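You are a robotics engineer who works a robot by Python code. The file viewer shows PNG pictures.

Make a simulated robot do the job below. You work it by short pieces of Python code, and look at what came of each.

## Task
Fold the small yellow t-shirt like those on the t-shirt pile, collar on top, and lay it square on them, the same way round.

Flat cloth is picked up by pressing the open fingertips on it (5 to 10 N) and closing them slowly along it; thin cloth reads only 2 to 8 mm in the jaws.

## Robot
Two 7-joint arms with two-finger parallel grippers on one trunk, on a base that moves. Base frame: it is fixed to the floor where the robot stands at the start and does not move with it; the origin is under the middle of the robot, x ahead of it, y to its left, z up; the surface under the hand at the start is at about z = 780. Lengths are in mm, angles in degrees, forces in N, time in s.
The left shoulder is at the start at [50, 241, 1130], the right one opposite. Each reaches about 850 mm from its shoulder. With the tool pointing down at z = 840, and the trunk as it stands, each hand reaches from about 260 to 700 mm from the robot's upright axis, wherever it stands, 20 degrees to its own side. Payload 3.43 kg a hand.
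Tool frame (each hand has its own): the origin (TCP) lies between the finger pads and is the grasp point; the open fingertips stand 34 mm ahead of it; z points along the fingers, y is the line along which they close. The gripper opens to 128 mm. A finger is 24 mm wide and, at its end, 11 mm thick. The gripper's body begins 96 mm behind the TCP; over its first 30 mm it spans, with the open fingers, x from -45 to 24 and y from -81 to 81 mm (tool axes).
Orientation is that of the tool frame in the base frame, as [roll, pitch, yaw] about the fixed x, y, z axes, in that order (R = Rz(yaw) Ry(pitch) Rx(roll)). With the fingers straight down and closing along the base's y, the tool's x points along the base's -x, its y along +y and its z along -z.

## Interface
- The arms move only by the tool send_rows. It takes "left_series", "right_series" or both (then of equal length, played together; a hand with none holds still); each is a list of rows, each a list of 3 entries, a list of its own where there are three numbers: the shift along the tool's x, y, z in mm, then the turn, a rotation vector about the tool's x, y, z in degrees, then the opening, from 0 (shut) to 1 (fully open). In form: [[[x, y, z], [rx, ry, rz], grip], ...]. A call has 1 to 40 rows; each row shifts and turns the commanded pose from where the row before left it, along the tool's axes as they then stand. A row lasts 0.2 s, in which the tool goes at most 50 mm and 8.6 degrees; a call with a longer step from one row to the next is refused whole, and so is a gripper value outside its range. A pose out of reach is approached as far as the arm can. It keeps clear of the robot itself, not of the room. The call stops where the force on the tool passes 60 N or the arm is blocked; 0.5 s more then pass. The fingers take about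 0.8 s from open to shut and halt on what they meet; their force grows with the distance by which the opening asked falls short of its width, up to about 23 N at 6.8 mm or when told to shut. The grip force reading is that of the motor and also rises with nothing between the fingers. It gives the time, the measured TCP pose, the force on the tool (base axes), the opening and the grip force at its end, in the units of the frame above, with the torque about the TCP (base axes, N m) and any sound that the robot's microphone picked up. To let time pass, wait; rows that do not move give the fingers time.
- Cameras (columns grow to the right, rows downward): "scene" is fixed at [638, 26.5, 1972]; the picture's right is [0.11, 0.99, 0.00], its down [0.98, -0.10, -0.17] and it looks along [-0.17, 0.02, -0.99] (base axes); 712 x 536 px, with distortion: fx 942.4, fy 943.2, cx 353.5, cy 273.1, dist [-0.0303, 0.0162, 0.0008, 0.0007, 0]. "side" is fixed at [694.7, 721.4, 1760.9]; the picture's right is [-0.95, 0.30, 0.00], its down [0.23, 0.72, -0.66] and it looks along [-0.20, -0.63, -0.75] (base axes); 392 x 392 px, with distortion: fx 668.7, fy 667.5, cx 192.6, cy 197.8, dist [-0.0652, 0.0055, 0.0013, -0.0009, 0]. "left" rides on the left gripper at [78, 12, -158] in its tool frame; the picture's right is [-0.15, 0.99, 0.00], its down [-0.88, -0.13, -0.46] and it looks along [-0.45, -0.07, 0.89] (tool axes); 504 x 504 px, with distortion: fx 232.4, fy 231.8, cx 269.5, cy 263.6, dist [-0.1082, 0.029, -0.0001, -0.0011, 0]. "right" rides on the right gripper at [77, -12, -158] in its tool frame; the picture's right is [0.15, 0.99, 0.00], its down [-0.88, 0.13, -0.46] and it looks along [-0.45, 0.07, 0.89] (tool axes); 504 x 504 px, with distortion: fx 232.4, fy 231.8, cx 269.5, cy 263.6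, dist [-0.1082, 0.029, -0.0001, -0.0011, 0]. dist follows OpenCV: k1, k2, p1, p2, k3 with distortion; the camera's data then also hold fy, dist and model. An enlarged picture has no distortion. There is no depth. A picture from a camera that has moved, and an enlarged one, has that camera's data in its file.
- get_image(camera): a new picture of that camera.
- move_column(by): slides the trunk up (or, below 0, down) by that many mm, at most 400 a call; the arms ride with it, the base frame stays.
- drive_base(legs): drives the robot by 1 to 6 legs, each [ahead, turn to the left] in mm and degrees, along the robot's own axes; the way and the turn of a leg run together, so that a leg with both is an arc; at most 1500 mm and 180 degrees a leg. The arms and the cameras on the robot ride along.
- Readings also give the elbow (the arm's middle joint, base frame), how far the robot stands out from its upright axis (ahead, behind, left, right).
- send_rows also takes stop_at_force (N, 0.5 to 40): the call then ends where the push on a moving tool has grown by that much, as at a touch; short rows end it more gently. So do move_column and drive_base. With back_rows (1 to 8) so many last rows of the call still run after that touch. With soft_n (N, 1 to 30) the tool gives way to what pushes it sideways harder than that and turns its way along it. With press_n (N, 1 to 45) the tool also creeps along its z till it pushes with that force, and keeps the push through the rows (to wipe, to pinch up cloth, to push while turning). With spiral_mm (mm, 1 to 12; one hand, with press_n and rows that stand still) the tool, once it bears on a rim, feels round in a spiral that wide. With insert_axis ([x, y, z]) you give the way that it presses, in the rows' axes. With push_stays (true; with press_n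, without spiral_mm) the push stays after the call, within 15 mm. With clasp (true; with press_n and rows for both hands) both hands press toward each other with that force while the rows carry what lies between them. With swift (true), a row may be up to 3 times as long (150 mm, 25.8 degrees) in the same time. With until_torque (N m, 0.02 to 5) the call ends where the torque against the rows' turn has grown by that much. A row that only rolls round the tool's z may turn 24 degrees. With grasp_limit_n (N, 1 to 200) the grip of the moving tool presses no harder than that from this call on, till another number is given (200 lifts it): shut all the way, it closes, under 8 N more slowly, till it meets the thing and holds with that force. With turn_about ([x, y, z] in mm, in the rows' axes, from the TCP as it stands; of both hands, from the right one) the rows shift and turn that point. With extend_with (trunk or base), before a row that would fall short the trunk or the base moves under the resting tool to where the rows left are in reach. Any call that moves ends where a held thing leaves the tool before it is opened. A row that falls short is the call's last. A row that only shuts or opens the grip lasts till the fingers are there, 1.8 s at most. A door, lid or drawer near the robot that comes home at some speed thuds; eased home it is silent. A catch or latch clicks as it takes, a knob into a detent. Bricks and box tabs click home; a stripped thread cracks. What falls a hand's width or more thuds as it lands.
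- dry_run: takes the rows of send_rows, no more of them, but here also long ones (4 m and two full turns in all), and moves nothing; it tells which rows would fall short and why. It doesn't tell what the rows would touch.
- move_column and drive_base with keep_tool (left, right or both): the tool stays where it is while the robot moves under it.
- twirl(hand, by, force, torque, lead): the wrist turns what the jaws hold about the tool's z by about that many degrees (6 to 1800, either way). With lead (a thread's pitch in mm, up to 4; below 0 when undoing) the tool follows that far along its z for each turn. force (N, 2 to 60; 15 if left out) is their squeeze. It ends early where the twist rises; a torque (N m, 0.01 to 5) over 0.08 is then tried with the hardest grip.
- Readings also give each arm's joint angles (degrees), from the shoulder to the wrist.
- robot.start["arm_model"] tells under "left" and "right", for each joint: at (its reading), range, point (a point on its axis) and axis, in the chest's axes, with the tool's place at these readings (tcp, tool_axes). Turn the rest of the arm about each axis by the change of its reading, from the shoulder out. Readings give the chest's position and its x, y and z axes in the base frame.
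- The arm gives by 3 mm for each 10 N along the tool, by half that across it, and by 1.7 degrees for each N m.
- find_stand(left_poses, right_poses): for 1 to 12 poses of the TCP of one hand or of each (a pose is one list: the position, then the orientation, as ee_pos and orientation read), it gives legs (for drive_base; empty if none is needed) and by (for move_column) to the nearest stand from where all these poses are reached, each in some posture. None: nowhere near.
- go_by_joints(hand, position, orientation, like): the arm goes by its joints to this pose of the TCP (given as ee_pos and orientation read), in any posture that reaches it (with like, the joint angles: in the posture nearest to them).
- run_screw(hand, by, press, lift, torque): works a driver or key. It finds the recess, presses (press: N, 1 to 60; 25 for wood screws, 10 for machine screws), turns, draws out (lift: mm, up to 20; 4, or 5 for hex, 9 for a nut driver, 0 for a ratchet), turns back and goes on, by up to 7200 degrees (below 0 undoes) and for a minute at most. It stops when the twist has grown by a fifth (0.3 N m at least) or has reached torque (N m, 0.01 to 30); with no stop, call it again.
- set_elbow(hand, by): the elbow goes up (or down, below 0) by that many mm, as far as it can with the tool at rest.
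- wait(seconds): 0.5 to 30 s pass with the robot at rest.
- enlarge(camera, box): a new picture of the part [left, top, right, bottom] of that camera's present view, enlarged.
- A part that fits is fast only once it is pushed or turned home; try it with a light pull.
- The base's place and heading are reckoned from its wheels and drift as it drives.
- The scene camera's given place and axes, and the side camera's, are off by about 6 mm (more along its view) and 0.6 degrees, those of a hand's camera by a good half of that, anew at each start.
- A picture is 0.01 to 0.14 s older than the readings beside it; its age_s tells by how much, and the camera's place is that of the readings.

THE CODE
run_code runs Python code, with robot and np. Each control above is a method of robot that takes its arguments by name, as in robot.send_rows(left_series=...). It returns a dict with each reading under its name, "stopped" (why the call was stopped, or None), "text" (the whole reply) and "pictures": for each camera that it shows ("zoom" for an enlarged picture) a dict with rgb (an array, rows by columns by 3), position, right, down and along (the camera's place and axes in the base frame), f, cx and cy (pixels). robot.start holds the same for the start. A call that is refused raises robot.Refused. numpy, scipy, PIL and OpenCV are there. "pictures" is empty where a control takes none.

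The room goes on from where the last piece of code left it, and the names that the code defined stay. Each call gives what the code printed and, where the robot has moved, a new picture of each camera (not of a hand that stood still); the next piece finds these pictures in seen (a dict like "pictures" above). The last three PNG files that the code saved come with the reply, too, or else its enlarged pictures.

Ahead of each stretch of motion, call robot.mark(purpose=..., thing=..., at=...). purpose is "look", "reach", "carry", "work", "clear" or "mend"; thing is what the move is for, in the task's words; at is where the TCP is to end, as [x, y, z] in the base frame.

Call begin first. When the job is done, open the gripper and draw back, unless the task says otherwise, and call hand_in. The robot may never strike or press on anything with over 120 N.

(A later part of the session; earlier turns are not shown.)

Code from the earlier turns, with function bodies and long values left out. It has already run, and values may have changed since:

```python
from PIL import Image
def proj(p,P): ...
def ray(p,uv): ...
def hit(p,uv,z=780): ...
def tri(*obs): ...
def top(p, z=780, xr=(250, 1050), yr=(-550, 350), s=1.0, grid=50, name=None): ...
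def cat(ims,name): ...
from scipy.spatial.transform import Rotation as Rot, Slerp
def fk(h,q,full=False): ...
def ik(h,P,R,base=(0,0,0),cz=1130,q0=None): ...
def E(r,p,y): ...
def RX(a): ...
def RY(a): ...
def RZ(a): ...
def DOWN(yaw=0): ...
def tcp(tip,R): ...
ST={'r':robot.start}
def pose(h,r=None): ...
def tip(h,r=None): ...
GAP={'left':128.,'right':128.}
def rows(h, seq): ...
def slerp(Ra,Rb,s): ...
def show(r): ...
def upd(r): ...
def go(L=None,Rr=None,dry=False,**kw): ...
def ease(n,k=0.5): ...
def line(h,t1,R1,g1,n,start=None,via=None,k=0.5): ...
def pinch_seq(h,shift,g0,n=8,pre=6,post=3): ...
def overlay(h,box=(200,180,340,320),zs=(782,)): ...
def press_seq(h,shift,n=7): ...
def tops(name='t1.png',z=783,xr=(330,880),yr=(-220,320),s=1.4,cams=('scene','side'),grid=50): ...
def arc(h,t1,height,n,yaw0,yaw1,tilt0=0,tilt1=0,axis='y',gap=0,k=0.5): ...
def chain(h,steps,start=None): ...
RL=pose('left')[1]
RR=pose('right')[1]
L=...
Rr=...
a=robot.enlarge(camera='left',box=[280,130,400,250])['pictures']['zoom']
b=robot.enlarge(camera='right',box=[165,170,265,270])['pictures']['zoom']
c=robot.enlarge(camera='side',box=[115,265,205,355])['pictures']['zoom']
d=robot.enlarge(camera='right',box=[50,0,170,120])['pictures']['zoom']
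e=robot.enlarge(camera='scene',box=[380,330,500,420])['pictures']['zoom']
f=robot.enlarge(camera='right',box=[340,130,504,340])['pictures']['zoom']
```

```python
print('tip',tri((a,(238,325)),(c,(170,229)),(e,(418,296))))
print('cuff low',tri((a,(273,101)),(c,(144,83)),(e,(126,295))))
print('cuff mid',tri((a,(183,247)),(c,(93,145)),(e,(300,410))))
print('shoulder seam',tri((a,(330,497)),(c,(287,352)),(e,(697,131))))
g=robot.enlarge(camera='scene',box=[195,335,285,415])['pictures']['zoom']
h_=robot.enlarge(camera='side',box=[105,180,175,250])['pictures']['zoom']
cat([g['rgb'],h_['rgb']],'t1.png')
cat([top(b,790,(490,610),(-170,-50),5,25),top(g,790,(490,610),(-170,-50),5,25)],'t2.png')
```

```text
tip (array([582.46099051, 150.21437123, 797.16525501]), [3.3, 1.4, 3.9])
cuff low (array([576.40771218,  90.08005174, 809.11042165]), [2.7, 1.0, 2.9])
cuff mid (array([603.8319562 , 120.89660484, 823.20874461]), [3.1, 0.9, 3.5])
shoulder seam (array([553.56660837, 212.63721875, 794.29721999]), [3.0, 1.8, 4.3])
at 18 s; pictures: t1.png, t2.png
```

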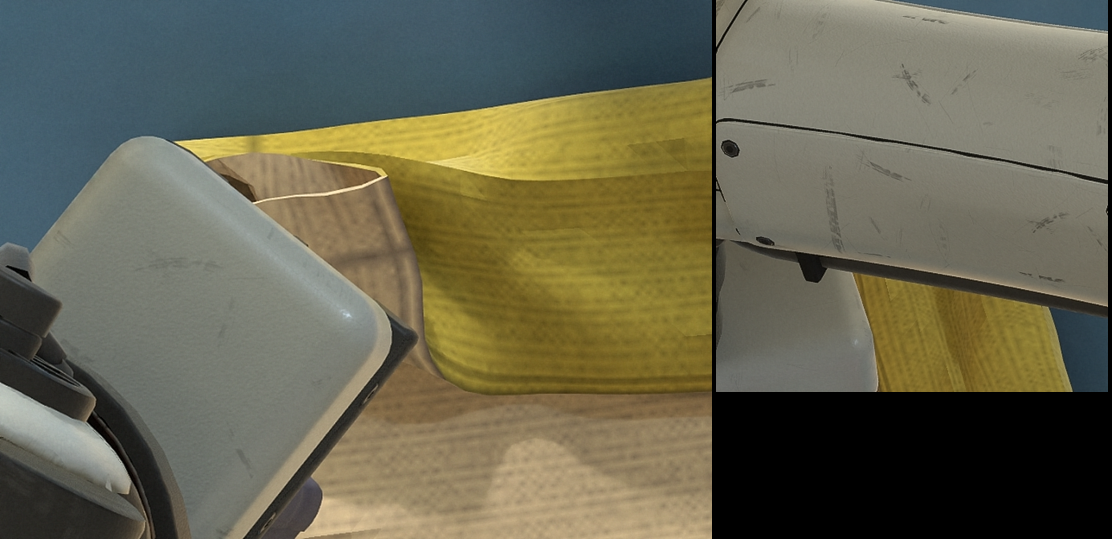

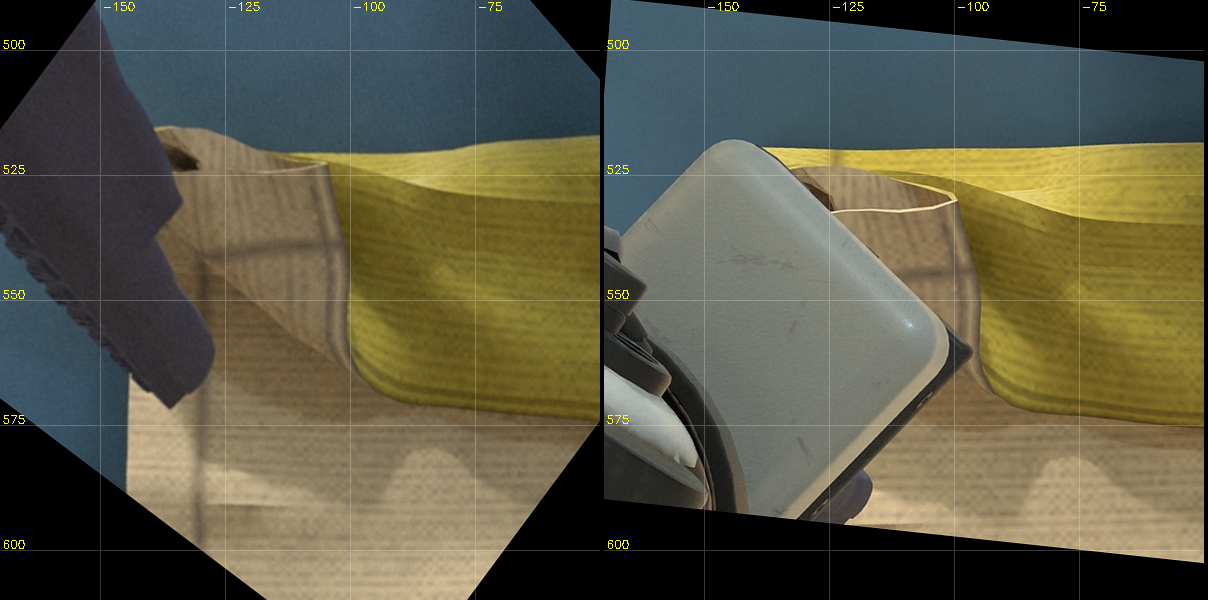

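```python
print('hem tip',tri((b,(208,313)),(g,(386,176))))
print('hem seam/hemline',tri((b,(245,268)),(g,(408,253))))
sc=robot.get_image(camera='scene')['pictures']['scene']
# check of the scene/right pair on a point known to lie at table level
pr3=robot.get_image(camera='right')['pictures']['right']
print('armpit',tri((d,(290,233)),(e,(112,328))))
print('hem line at crease',tri((b,(325,344)),(g,(300,275))))
for nm,t,R in (('Ls',(556,150,800),DOWN(150)),('Le',(645,118,790),DOWN(150))):
    print(nm,ik('left',tcp(t,R),R,(80,0,0),q0=ST['r']['left_joint angles']))
```

```text
hem tip (array([ 531.89406725, -100.32458196,  810.18816078]), [2.9, 2.9])
hem seam/hemline (array([546.12521003, -97.64228996, 808.71241935]), [2.9, 2.9])
armpit (array([577.78828108,  90.04656768, 772.21308849]), [1.5, 1.5])
hem line at crease (array([ 549.8849912 , -119.42453602,  815.27507562]), [5.6, 5.6])
Ls (array([ 107.,   28., -124.,   96.,  -76.,   63.,   30.]), 0.0)
Le (array([  99.,   14., -122.,   66.,  -68.,   67.,   15.]), 0.0)
at 18 s; pictures: none, as the robot has not moved
```

```python
robot.mark(purpose='work',thing='smooth the near sleeve and hem corner of the yellow t-shirt flat',at=[660,110,824])
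YL=148
L=chain('left',[((546,152,798),DOWN(YL),30,9,{'via':[(590,152,880),(546,152,870)],'k':0.5}),((590,137,792),DOWN(YL),30,5),((648,115,788),DOWN(YL),30,6),((675,112,850),DOWN(YL-20),30,4,{'via':[(668,108,795)],'k':0.3})])
Rr=chain('right',[((510,-87,797),DOWN(-135),0,9,{'via':[(545,-112,880),(510,-87,870)],'k':0.5}),((545,-115,791),DOWN(-135),0,5),((580,-143,787),DOWN(-135),0,6),((610,-150,850),DOWN(-135),16,4,{'via':[(596,-154,795)],'k':0.3})])
go(L,Rr,dry=True)
r=go(L,Rr)
a=robot.enlarge(camera='side',box=[95,265,215,385])['pictures']['zoom'];b=robot.enlarge(camera='right',box=[130,130,290,290])['pictures']['zoom']
c=robot.enlarge(camera='scene',box=[195,300,545,450])['pictures']['zoom']
cat([a['rgb'],b['rgb'],c['rgb']],'t2.png');tops()
```

```text
max step [(np.float64(22.8), np.float64(6.4), 24), (np.float64(23.0), np.float64(0.0), 24)]
every row is in reach
stopped: None clock 23.6 base [79.5, -0.2, 0.1] chest [79.5, 0.2, 1129.6]
left tip [675.  111.1 850.1] [179.9, 0.0, -52.0] F [-0.4, 0.6, 0.4] gap 28.9 gf 0.0 q [99.8, 10.9, -114.1, 54.3, -68.8, 78.2, -13.0]
right tip [ 609.1 -150.3  850.2] [179.9, 0.0, 45.0] F [0.0, -0.3, 0.0] gap 16.0 gf 0.2 q [98.6, 28.3, -105.0, 81.7, -80.9, 80.5, 6.8]
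["left joints allow a turn about the tool's z of: [160.0, -190.0]", "right joints allow a turn about the tool's z of: [180.0, -170.0]"]
at 24 s; pictures: scene, right, left, side, t2.png, t1.png
```

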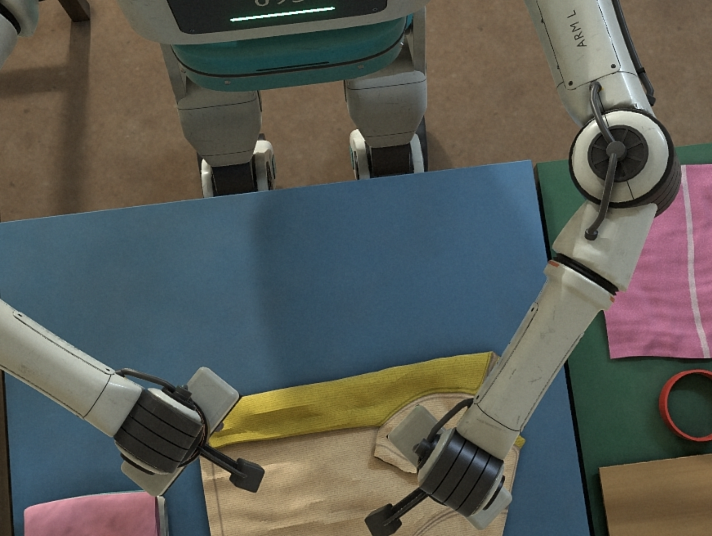

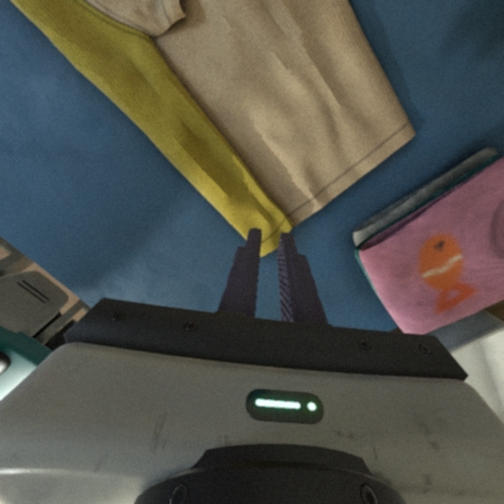

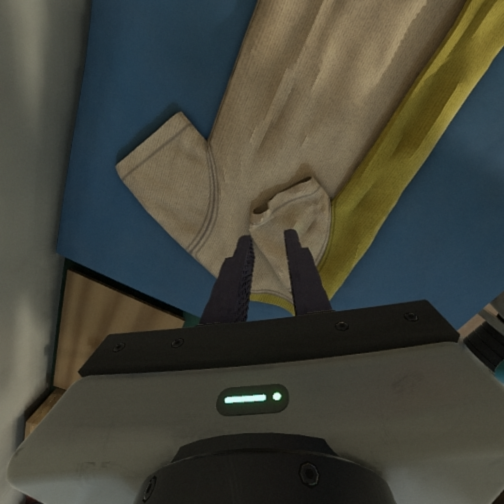

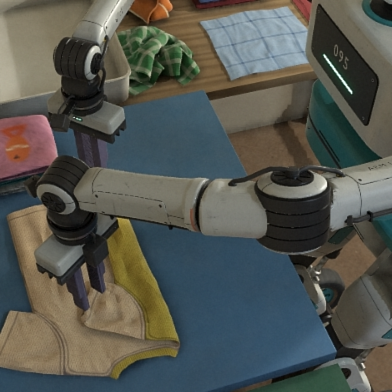

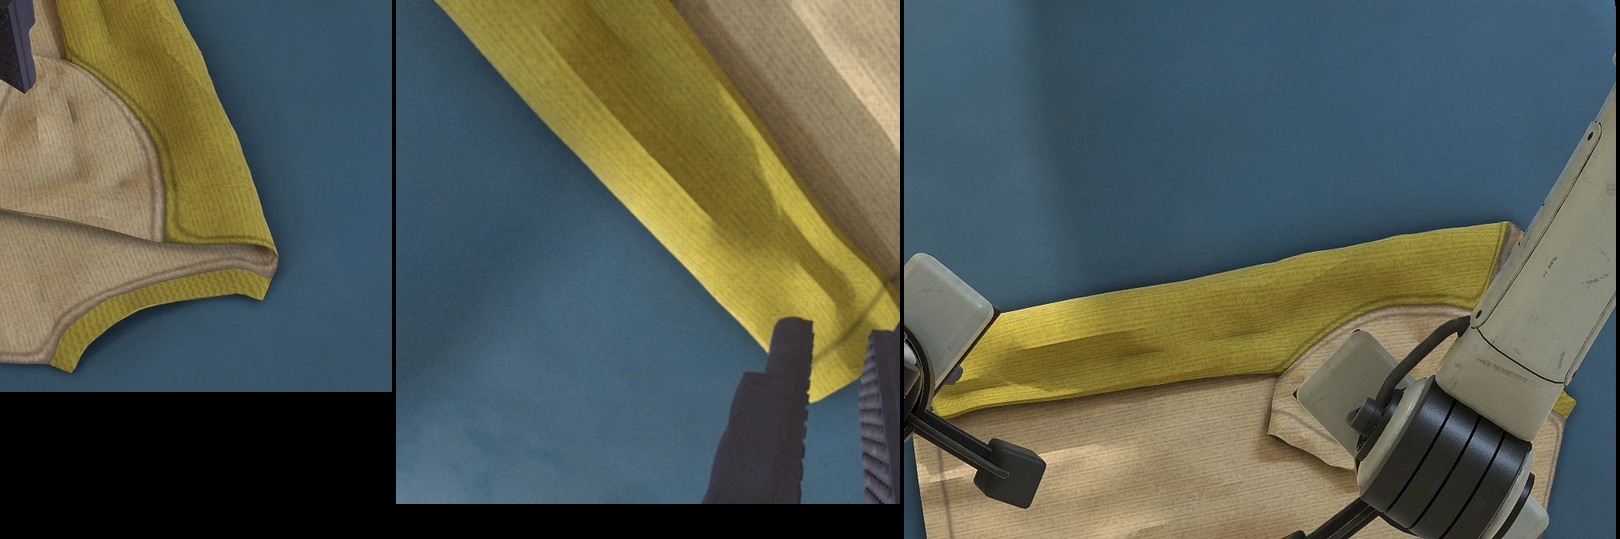

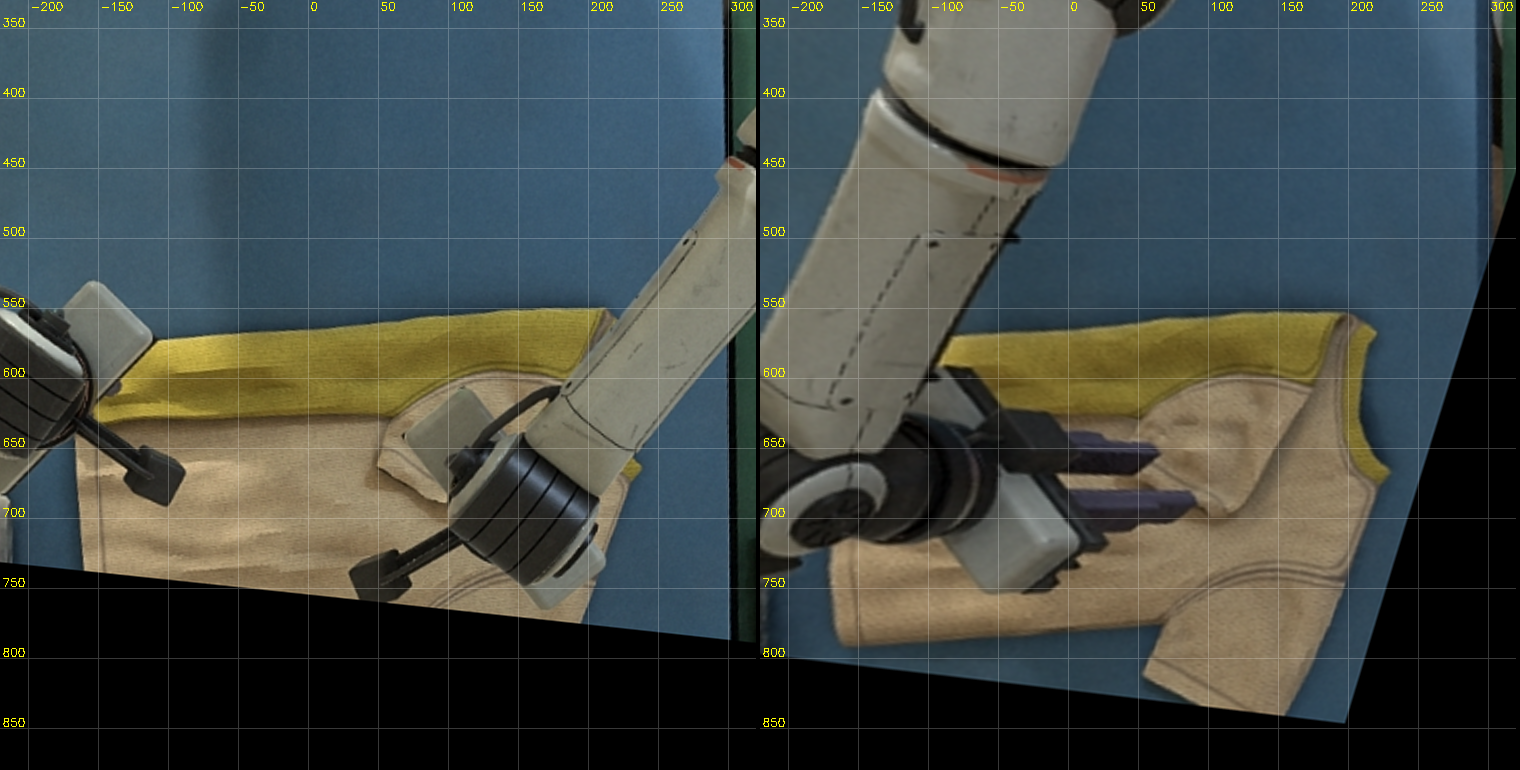

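```python
tops('t1.png',z=784,xr=(500,950),yr=(-250,300),s=1.5,cams=('left','right'))
a=robot.enlarge(camera='left',box=[90,60,400,330])['pictures']['zoom'];b=robot.enlarge(camera='side',box=[0,190,200,392])['pictures']['zoom'];c=robot.enlarge(camera='right',box=[120,0,430,280])['pictures']['zoom']
cat([a['rgb'],b['rgb'],c['rgb']],'t2.png')
```

```text
at 24 s; pictures: t1.png, t2.png
```

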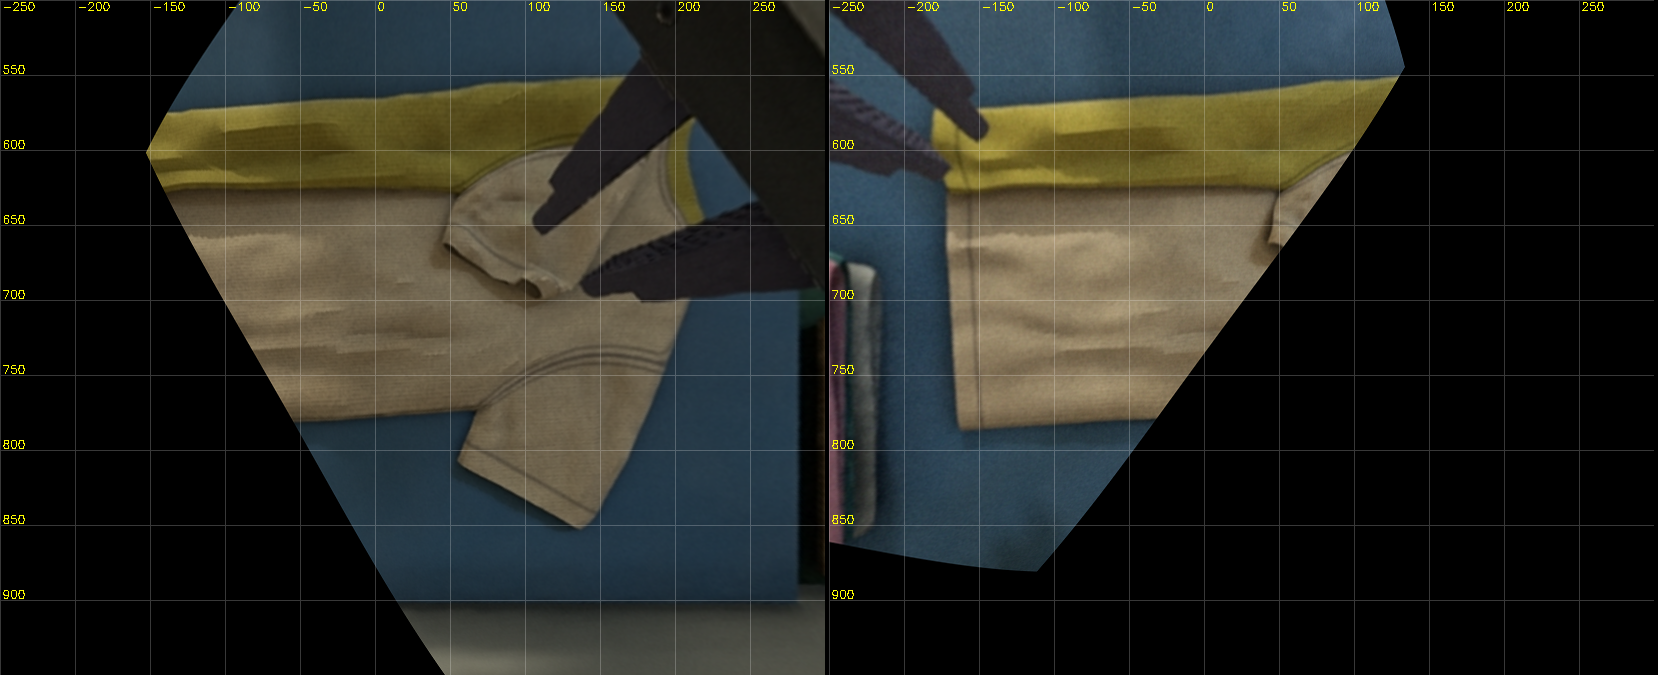

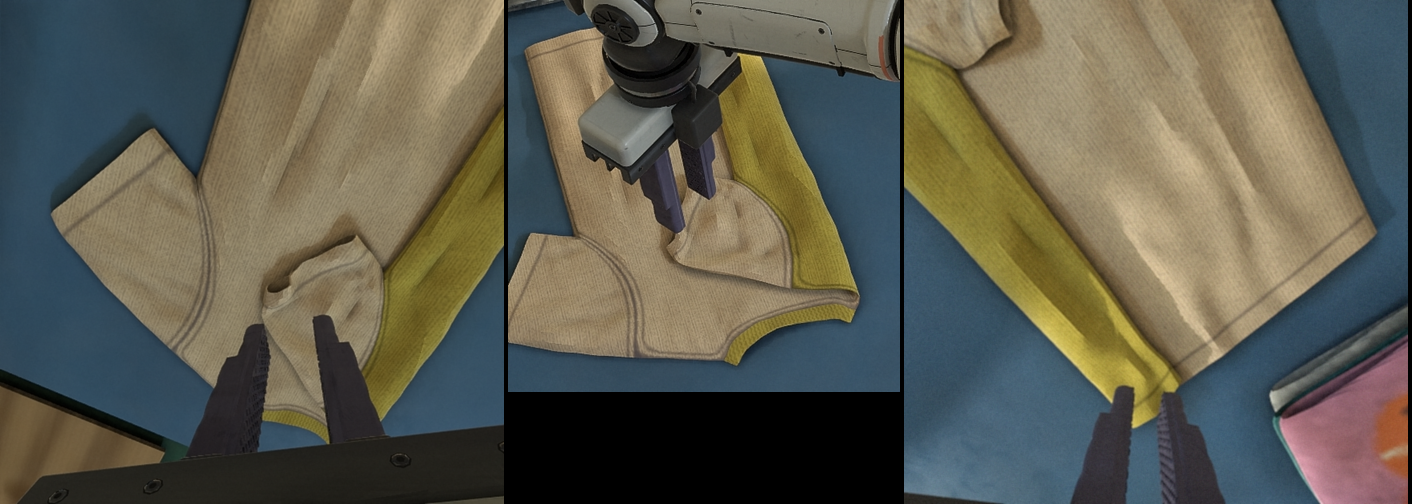

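```python
robot.mark(purpose='mend',thing='draw the yellow t-shirt back into reach',at=[455,170,818])
L=chain('left',[((592,150,796),DOWN(109),0,7,{'via':[(620,140,855),(600,150,835)],'k':0.5}),((575,150,786),DOWN(109),0,3)])
Rr=chain('right',[((597,-135,790),DOWN(-132),0,7,{'k':0.5}),((597,-135,786),DOWN(-132),0,3)])
r=go(L,Rr)
zl=tip('left')[2];zr=tip('right')[2]
L=press_seq('left',(0,0,0),3)+line('left',(455,170,zl),DOWN(106),0,11);Rr=press_seq('right',(0,0,0),3)+line('right',(461,-116,zr),DOWN(-135),0,11)
r=go(L,Rr,press_n=6)
tops(xr=(350,800))
```

```text
stopped: None clock 26.0 base [79.5, -0.2, 0.1] chest [79.3, 0.2, 1130.5]
left tip [575.1 150.1 785.9] [-179.6, -0.1, -70.8] F [0.5, 0.0, 2.6] gap 0.0 gf 18.2 q [101.4, 27.7, -120.2, 90.0, -79.4, 65.4, -13.5]
right tip [ 597.6 -134.8  786.1] [-179.9, -0.1, 48.1] F [0.4, -0.2, 1.7] gap 0.0 gf 18.6 q [92.3, 26.4, -107.2, 82.3, -85.6, 74.2, 7.0]
["left joints allow a turn about the tool's z of: [150.0, -190.0]", "right joints allow a turn about the tool's z of: [160.0, -170.0]"]
stopped: None clock 29.2 base [79.5, -0.2, 0.1] chest [79.0, 0.3, 1130.5]
left tip [455.7 169.5 784.7] [-180.0, -0.1, -74.1] F [1.5, 0.5, 6.2] gap 0.0 gf 17.9 q [106.0, 39.4, -124.1, 119.2, -90.3, 63.3, 2.1]
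right tip [ 462.6 -115.8  785. ] [179.9, -0.3, 45.3] F [3.3, 0.8, 5.8] gap 0.0 gf 18.5 q [94.0, 33.8, -109.1, 114.8, -94.4, 73.1, 35.9]
["left joints allow a turn about the tool's z of: [170.0, -170.0]", "right joints allow a turn about the tool's z of: [130.0, -200.0]"]
at 29 s; pictures: scene, right, left, side, t1.png
```

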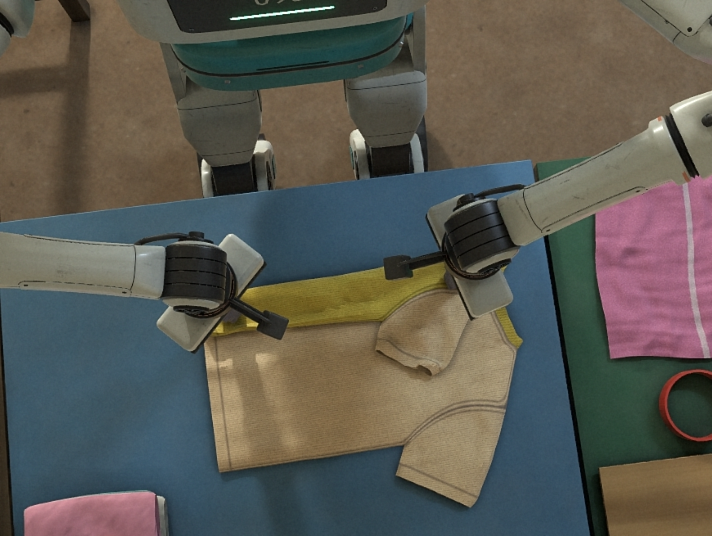

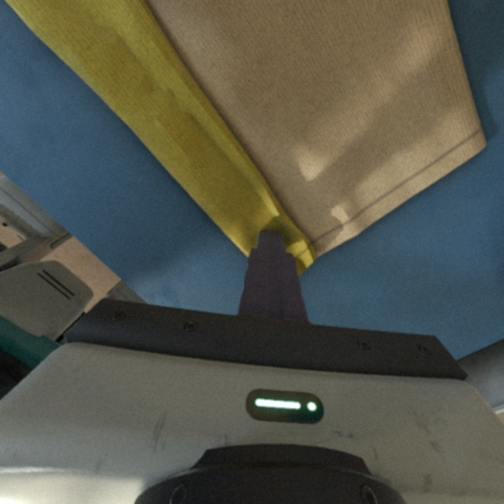

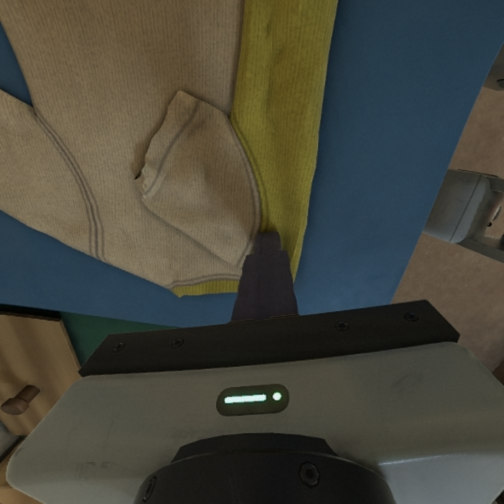

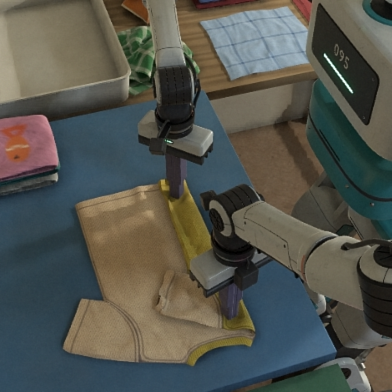

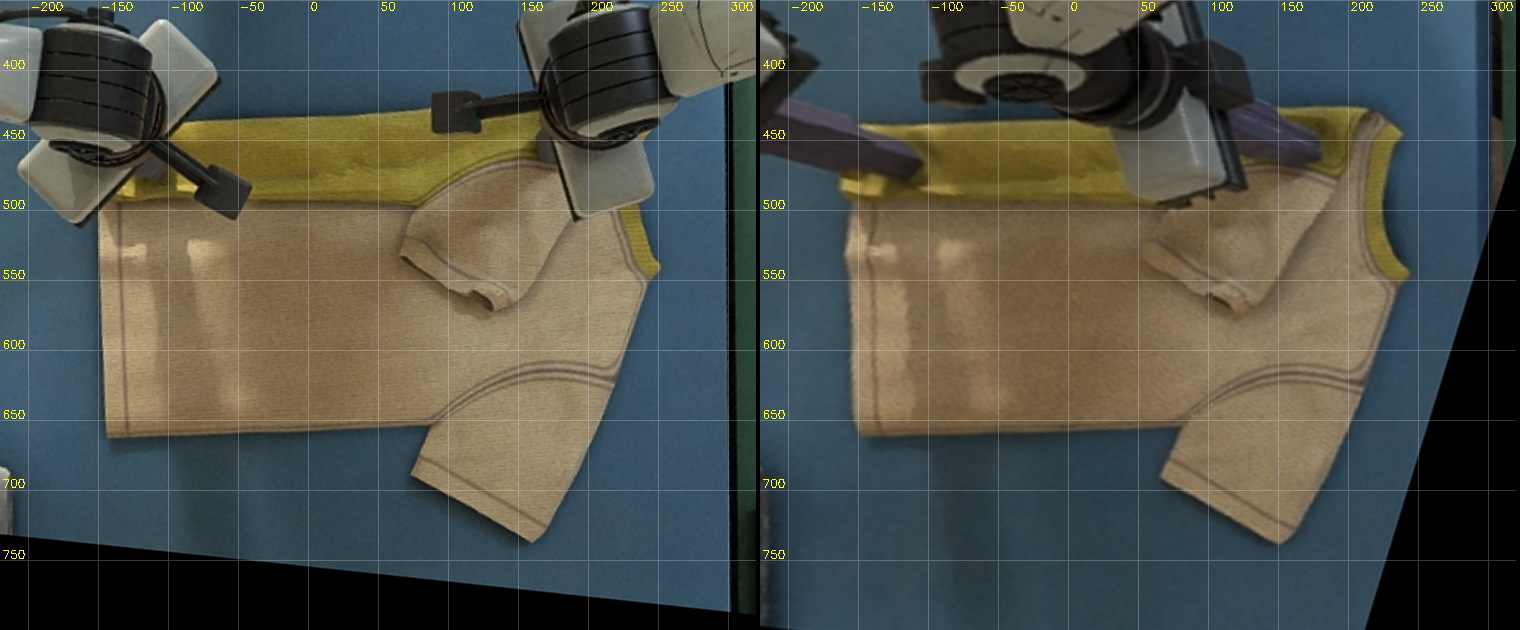

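```python
robot.mark(purpose='reach',thing='far sleeve and far hem corner of the yellow t-shirt',at=[711,147,816])
L=line('left',(711,147.5,795),DOWN(106),30,11,via=[(455,170,860),(600,160,860),(711,147.5,860)]);Rr=line('right',(642,-128,795),DOWN(-135),30,11,via=[(462,-116,860),(560,-122,850),(642,-128,850)])
L=[(t,R,min(30,g*1.4)) for t,R,g in L];Rr=[(t,R,min(30,g*1.4)) for t,R,g in Rr]
go(L,Rr,dry=True)
for tl in (25,35):
    R=Rot.from_rotvec(np.radians(tl)*np.array([-.27,-.96,0])).as_matrix()@DOWN(75);print(R[:,2].round(2),ik('left',tcp((490,143,805),R),R,(80,0,0),q0=ST['r']['left_joint angles']))
```

```text
max step [(np.float64(44.7), np.float64(0.0), 11), (np.float64(31.4), np.float64(0.0), 11)]
every row is in reach
[ 0.41 -0.11 -0.91] (array([ 106.,   43., -127.,  135., -128.,   60.,   -2.]), 0.0)
[ 0.55 -0.15 -0.82] (array([  99.,   47., -127.,  141., -149.,   65.,    7.]), 0.0)
at 29 s; pictures: scene, side
```

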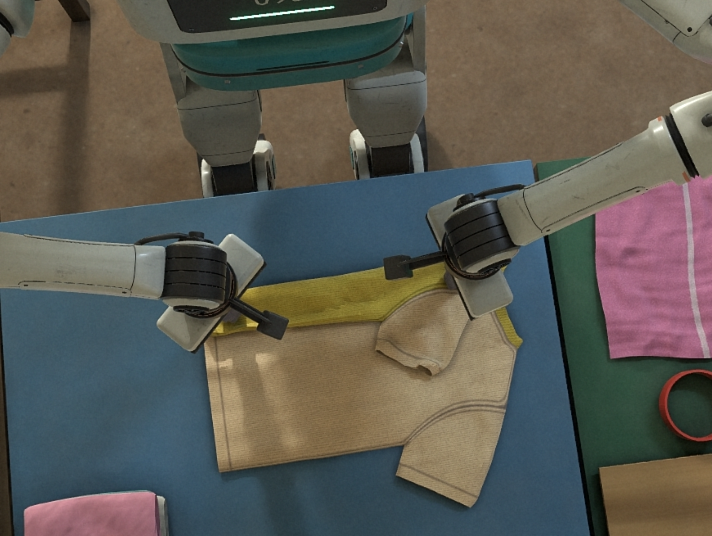

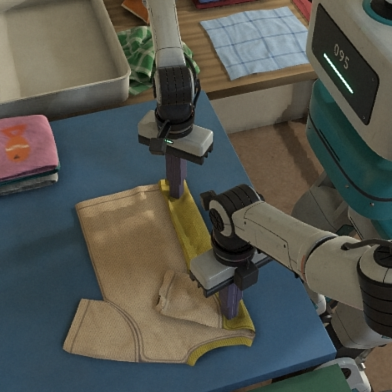

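```python
L[0]=(L[0][0],L[0][1],0);Rr[0]=(Rr[0][0],Rr[0][1],0)
r=go(L,Rr)
p1,i1=overlay('left');p2,i2=overlay('right');cat([i1,i2],'t1.png')
pl=robot.get_image(camera='left')['pictures']['left'];pr=robot.get_image(camera='right')['pictures']['right']
cat([top(pl,783,(600,780),(40,220),3,25),top(pr,783,(540,720),(-200,-20),3,25)],'t2.png')
```

```text
stopped: None clock 31.9 base [79.5, -0.2, 0.1] chest [79.5, 0.2, 1130.4]
left tip [710.  147.6 791.4] [179.4, 0.0, -74.1] F [-0.1, 1.4, 1.8] gap 29.6 gf 0.1 q [89.8, 6.4, -113.0, 34.1, -70.3, 77.6, -48.7]
right tip [ 639.9 -129.5  791.1] [-179.7, 0.3, 44.9] F [0.5, 0.8, 0.3] gap 30.4 gf 0.0 q [89.9, 20.3, -103.7, 67.8, -84.4, 77.6, 1.9]
["left joints allow a turn about the tool's z of: [120.0, -220.0]", "right joints allow a turn about the tool's z of: [170.0, -170.0]"]
at 32 s; pictures: scene, right, left, side, t1.png, t2.png
```

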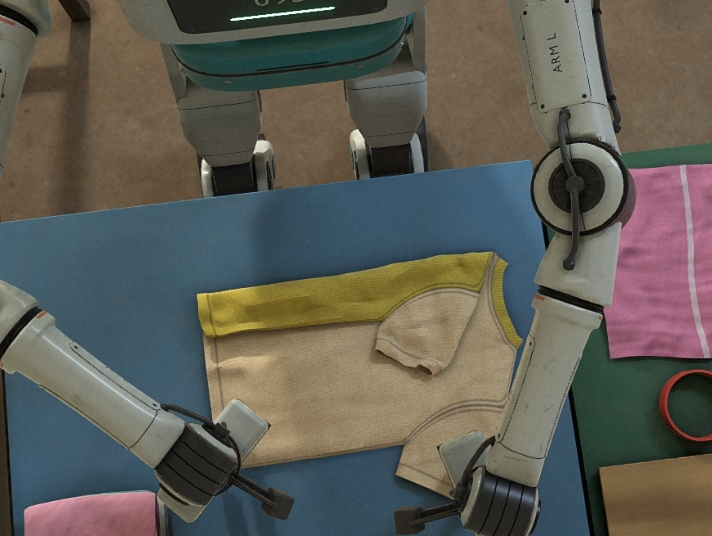

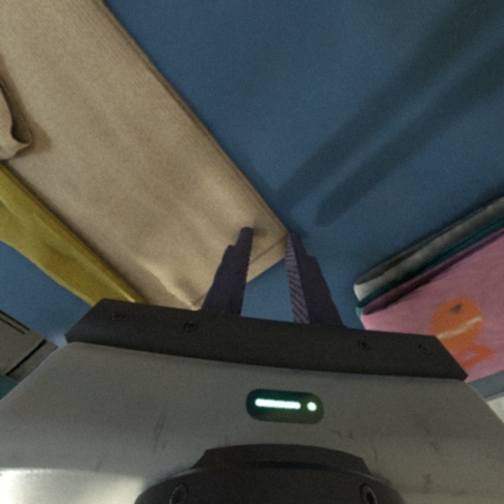

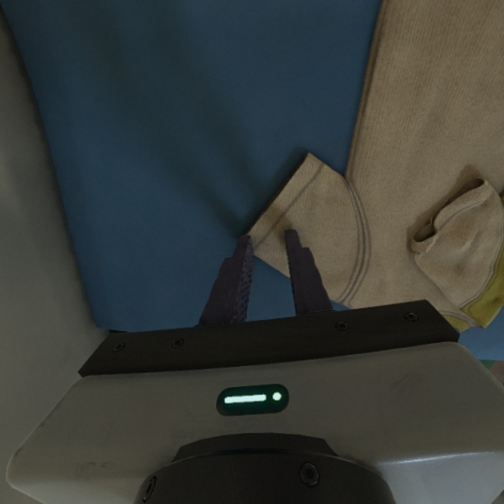

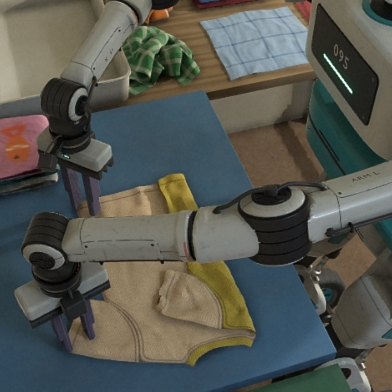

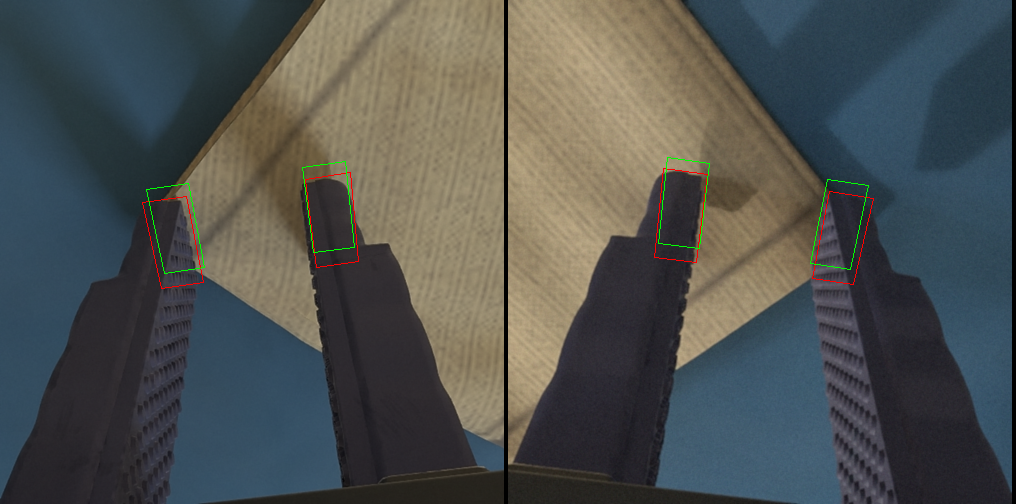

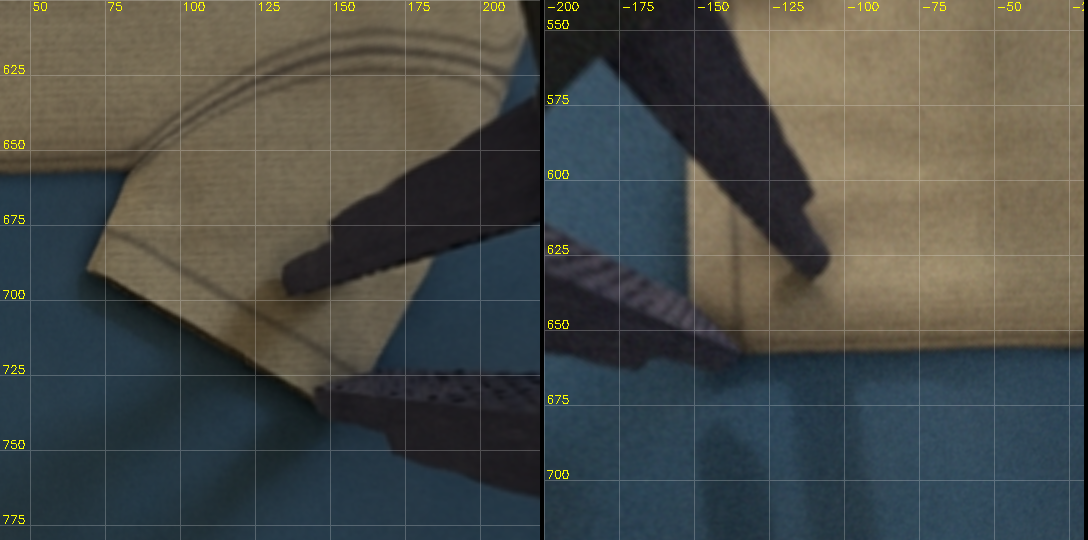

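```python
dl=np.array([-.96,-.276,0]);dr=np.array([-.707,.707,0])
def pinch_seq(h,R,d0,shift,g0,n=6,pre=7,post=3):
    t=tip(h)+np.array(d0,float);shift=np.array(shift,float)
    s=[(t,R,g0)]*pre
    for i in range(1,n+1): s.append((t+shift*i/n,R,g0*(1-i/n)))
    return s+[(t+shift,R,0)]*post
r=go(pinch_seq('left',DOWN(106),dl*2+[0,0,-4],dl*12,30),pinch_seq('right',DOWN(-135),dr*2+[0,0,-4],dr*12,30),press_n=8)
a=robot.enlarge(camera='left',box=[190,160,350,320])['pictures']['zoom'];b=robot.enlarge(camera='right',box=[190,160,350,320])['pictures']['zoom']
cat([a['rgb'],b['rgb']],'t2.png');tops(xr=(350,800))
```

```text
stopped: None clock 35.4 base [79.5, -0.2, 0.1] chest [78.4, 0.1, 1130.4]
left tip [698.3 143.7 782.7] [-179.3, -0.1, -74.0] F [1.5, 1.8, 8.3] gap 2.7 gf 2.9 q [90.9, 10.1, -114.0, 44.1, -72.2, 73.8, -42.6]
right tip [ 631.9 -120.   782. ] [179.4, -0.5, 44.7] F [2.6, -0.8, 7.7] gap 2.5 gf 3.5 q [89.3, 20.4, -104.3, 70.9, -86.4, 75.7, 5.6]
["left joints allow a turn about the tool's z of: [130.0, -220.0]", "right joints allow a turn about the tool's z of: [170.0, -170.0]"]
at 35 s; pictures: scene, right, left, side, t2.png, t1.png
```

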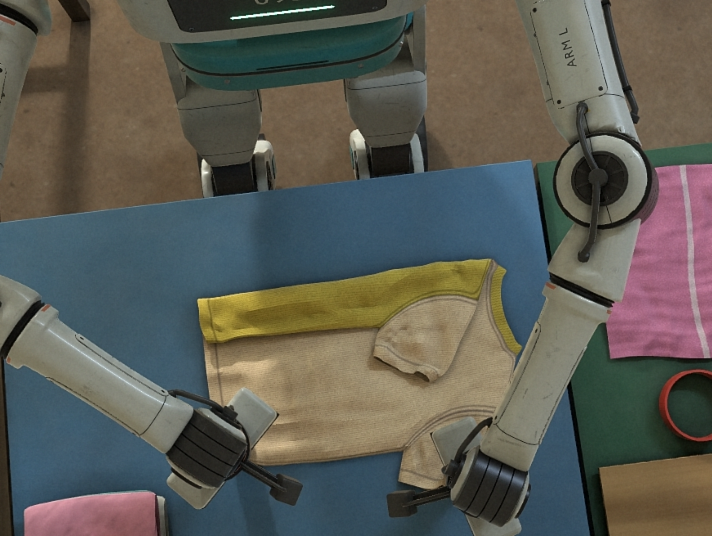

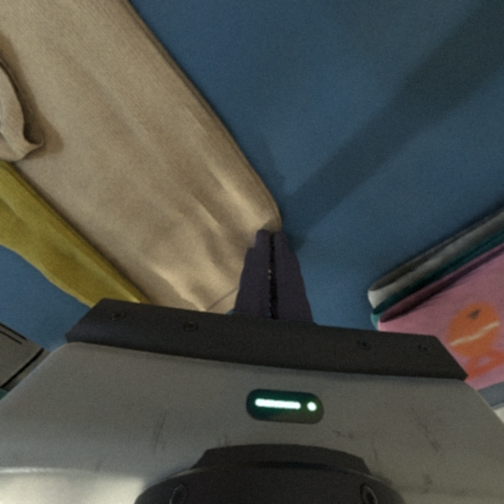

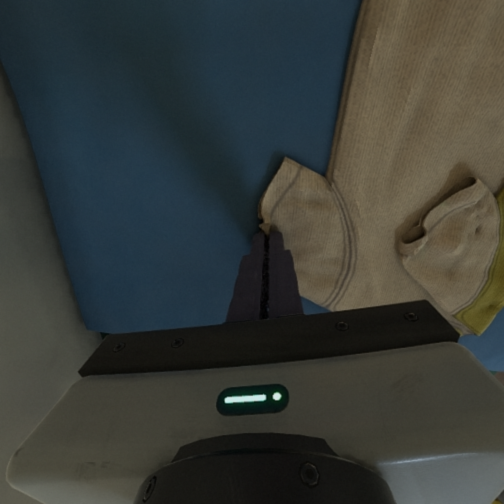

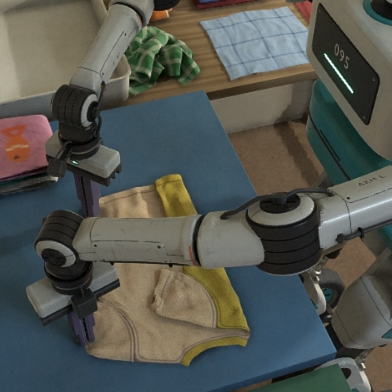

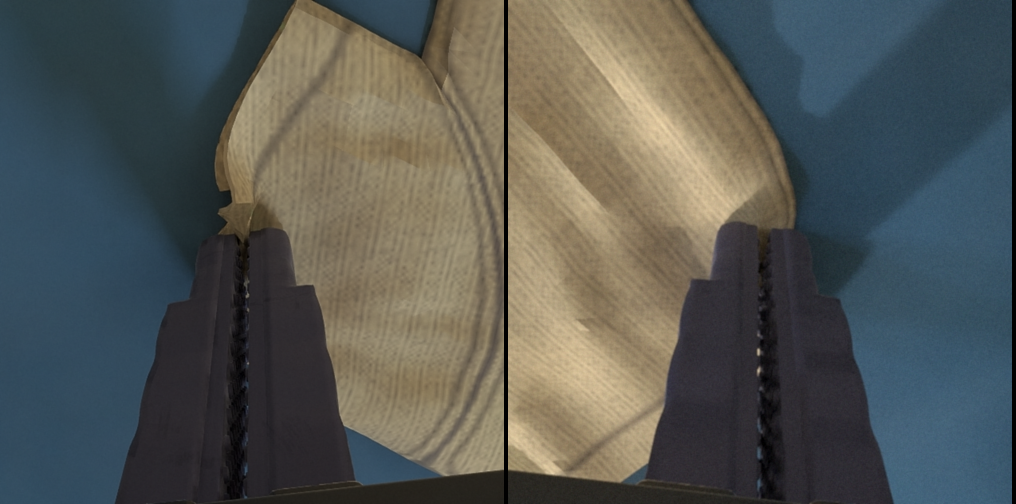

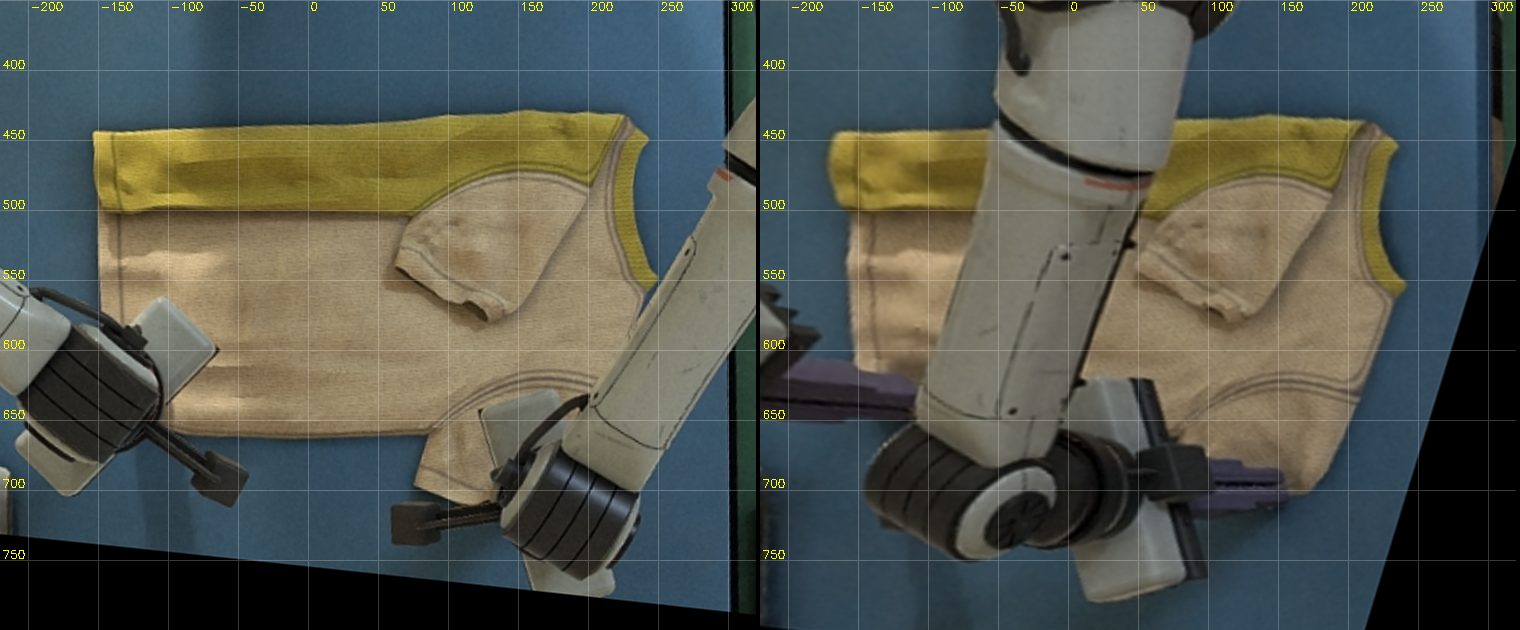

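```python
robot.mark(purpose='work',thing='fold the far side of the yellow t-shirt in',at=[495,144,845])
L=arc('left',(506,144,814),76,15,106,80,0,-20);Rr=arc('right',(588,-120,802),20,15,-135,-45,0,-20)
go(L,Rr,dry=True)
r=go(L,Rr)
a=robot.enlarge(camera='left',box=[150,120,390,360])['pictures']['zoom'];b=robot.enlarge(camera='right',box=[150,120,390,360])['pictures']['zoom']
c=robot.enlarge(camera='side',box=[70,170,280,380])['pictures']['zoom']
cat([a['rgb'],b['rgb'],c['rgb']],'t2.png');tops(xr=(380,700))
```

```text
max step [(np.float64(26.7), np.float64(2.2), 15), (np.float64(7.0), np.float64(6.3), 15)]
every row is in reach
stopped: None clock 38.8 base [79.5, -0.2, 0.1] chest [79.5, 0.2, 1130.2]
left tip [504.8 143.7 811.7] [-160.8, 3.2, -99.1] F [-1.8, 1.8, 0.8] gap 2.7 gf 3.0 q [110.1, 34.8, -125.6, 126.9, -112.4, 62.2, -2.3]
right tip [ 586.3 -119.6  797.5] [166.0, 13.7, 133.5] F [1.0, 1.4, -0.1] gap 1.3 gf 23.2 q [96.7, 31.4, -112.7, 107.3, -110.7, 66.2, -52.6]
["left joints allow a turn about the tool's z of: [180.0, -190.0]", "right joints allow a turn about the tool's z of: [270.0, -120.0]"]
at 39 s; pictures: scene, right, left, side, t2.png, t1.png
```

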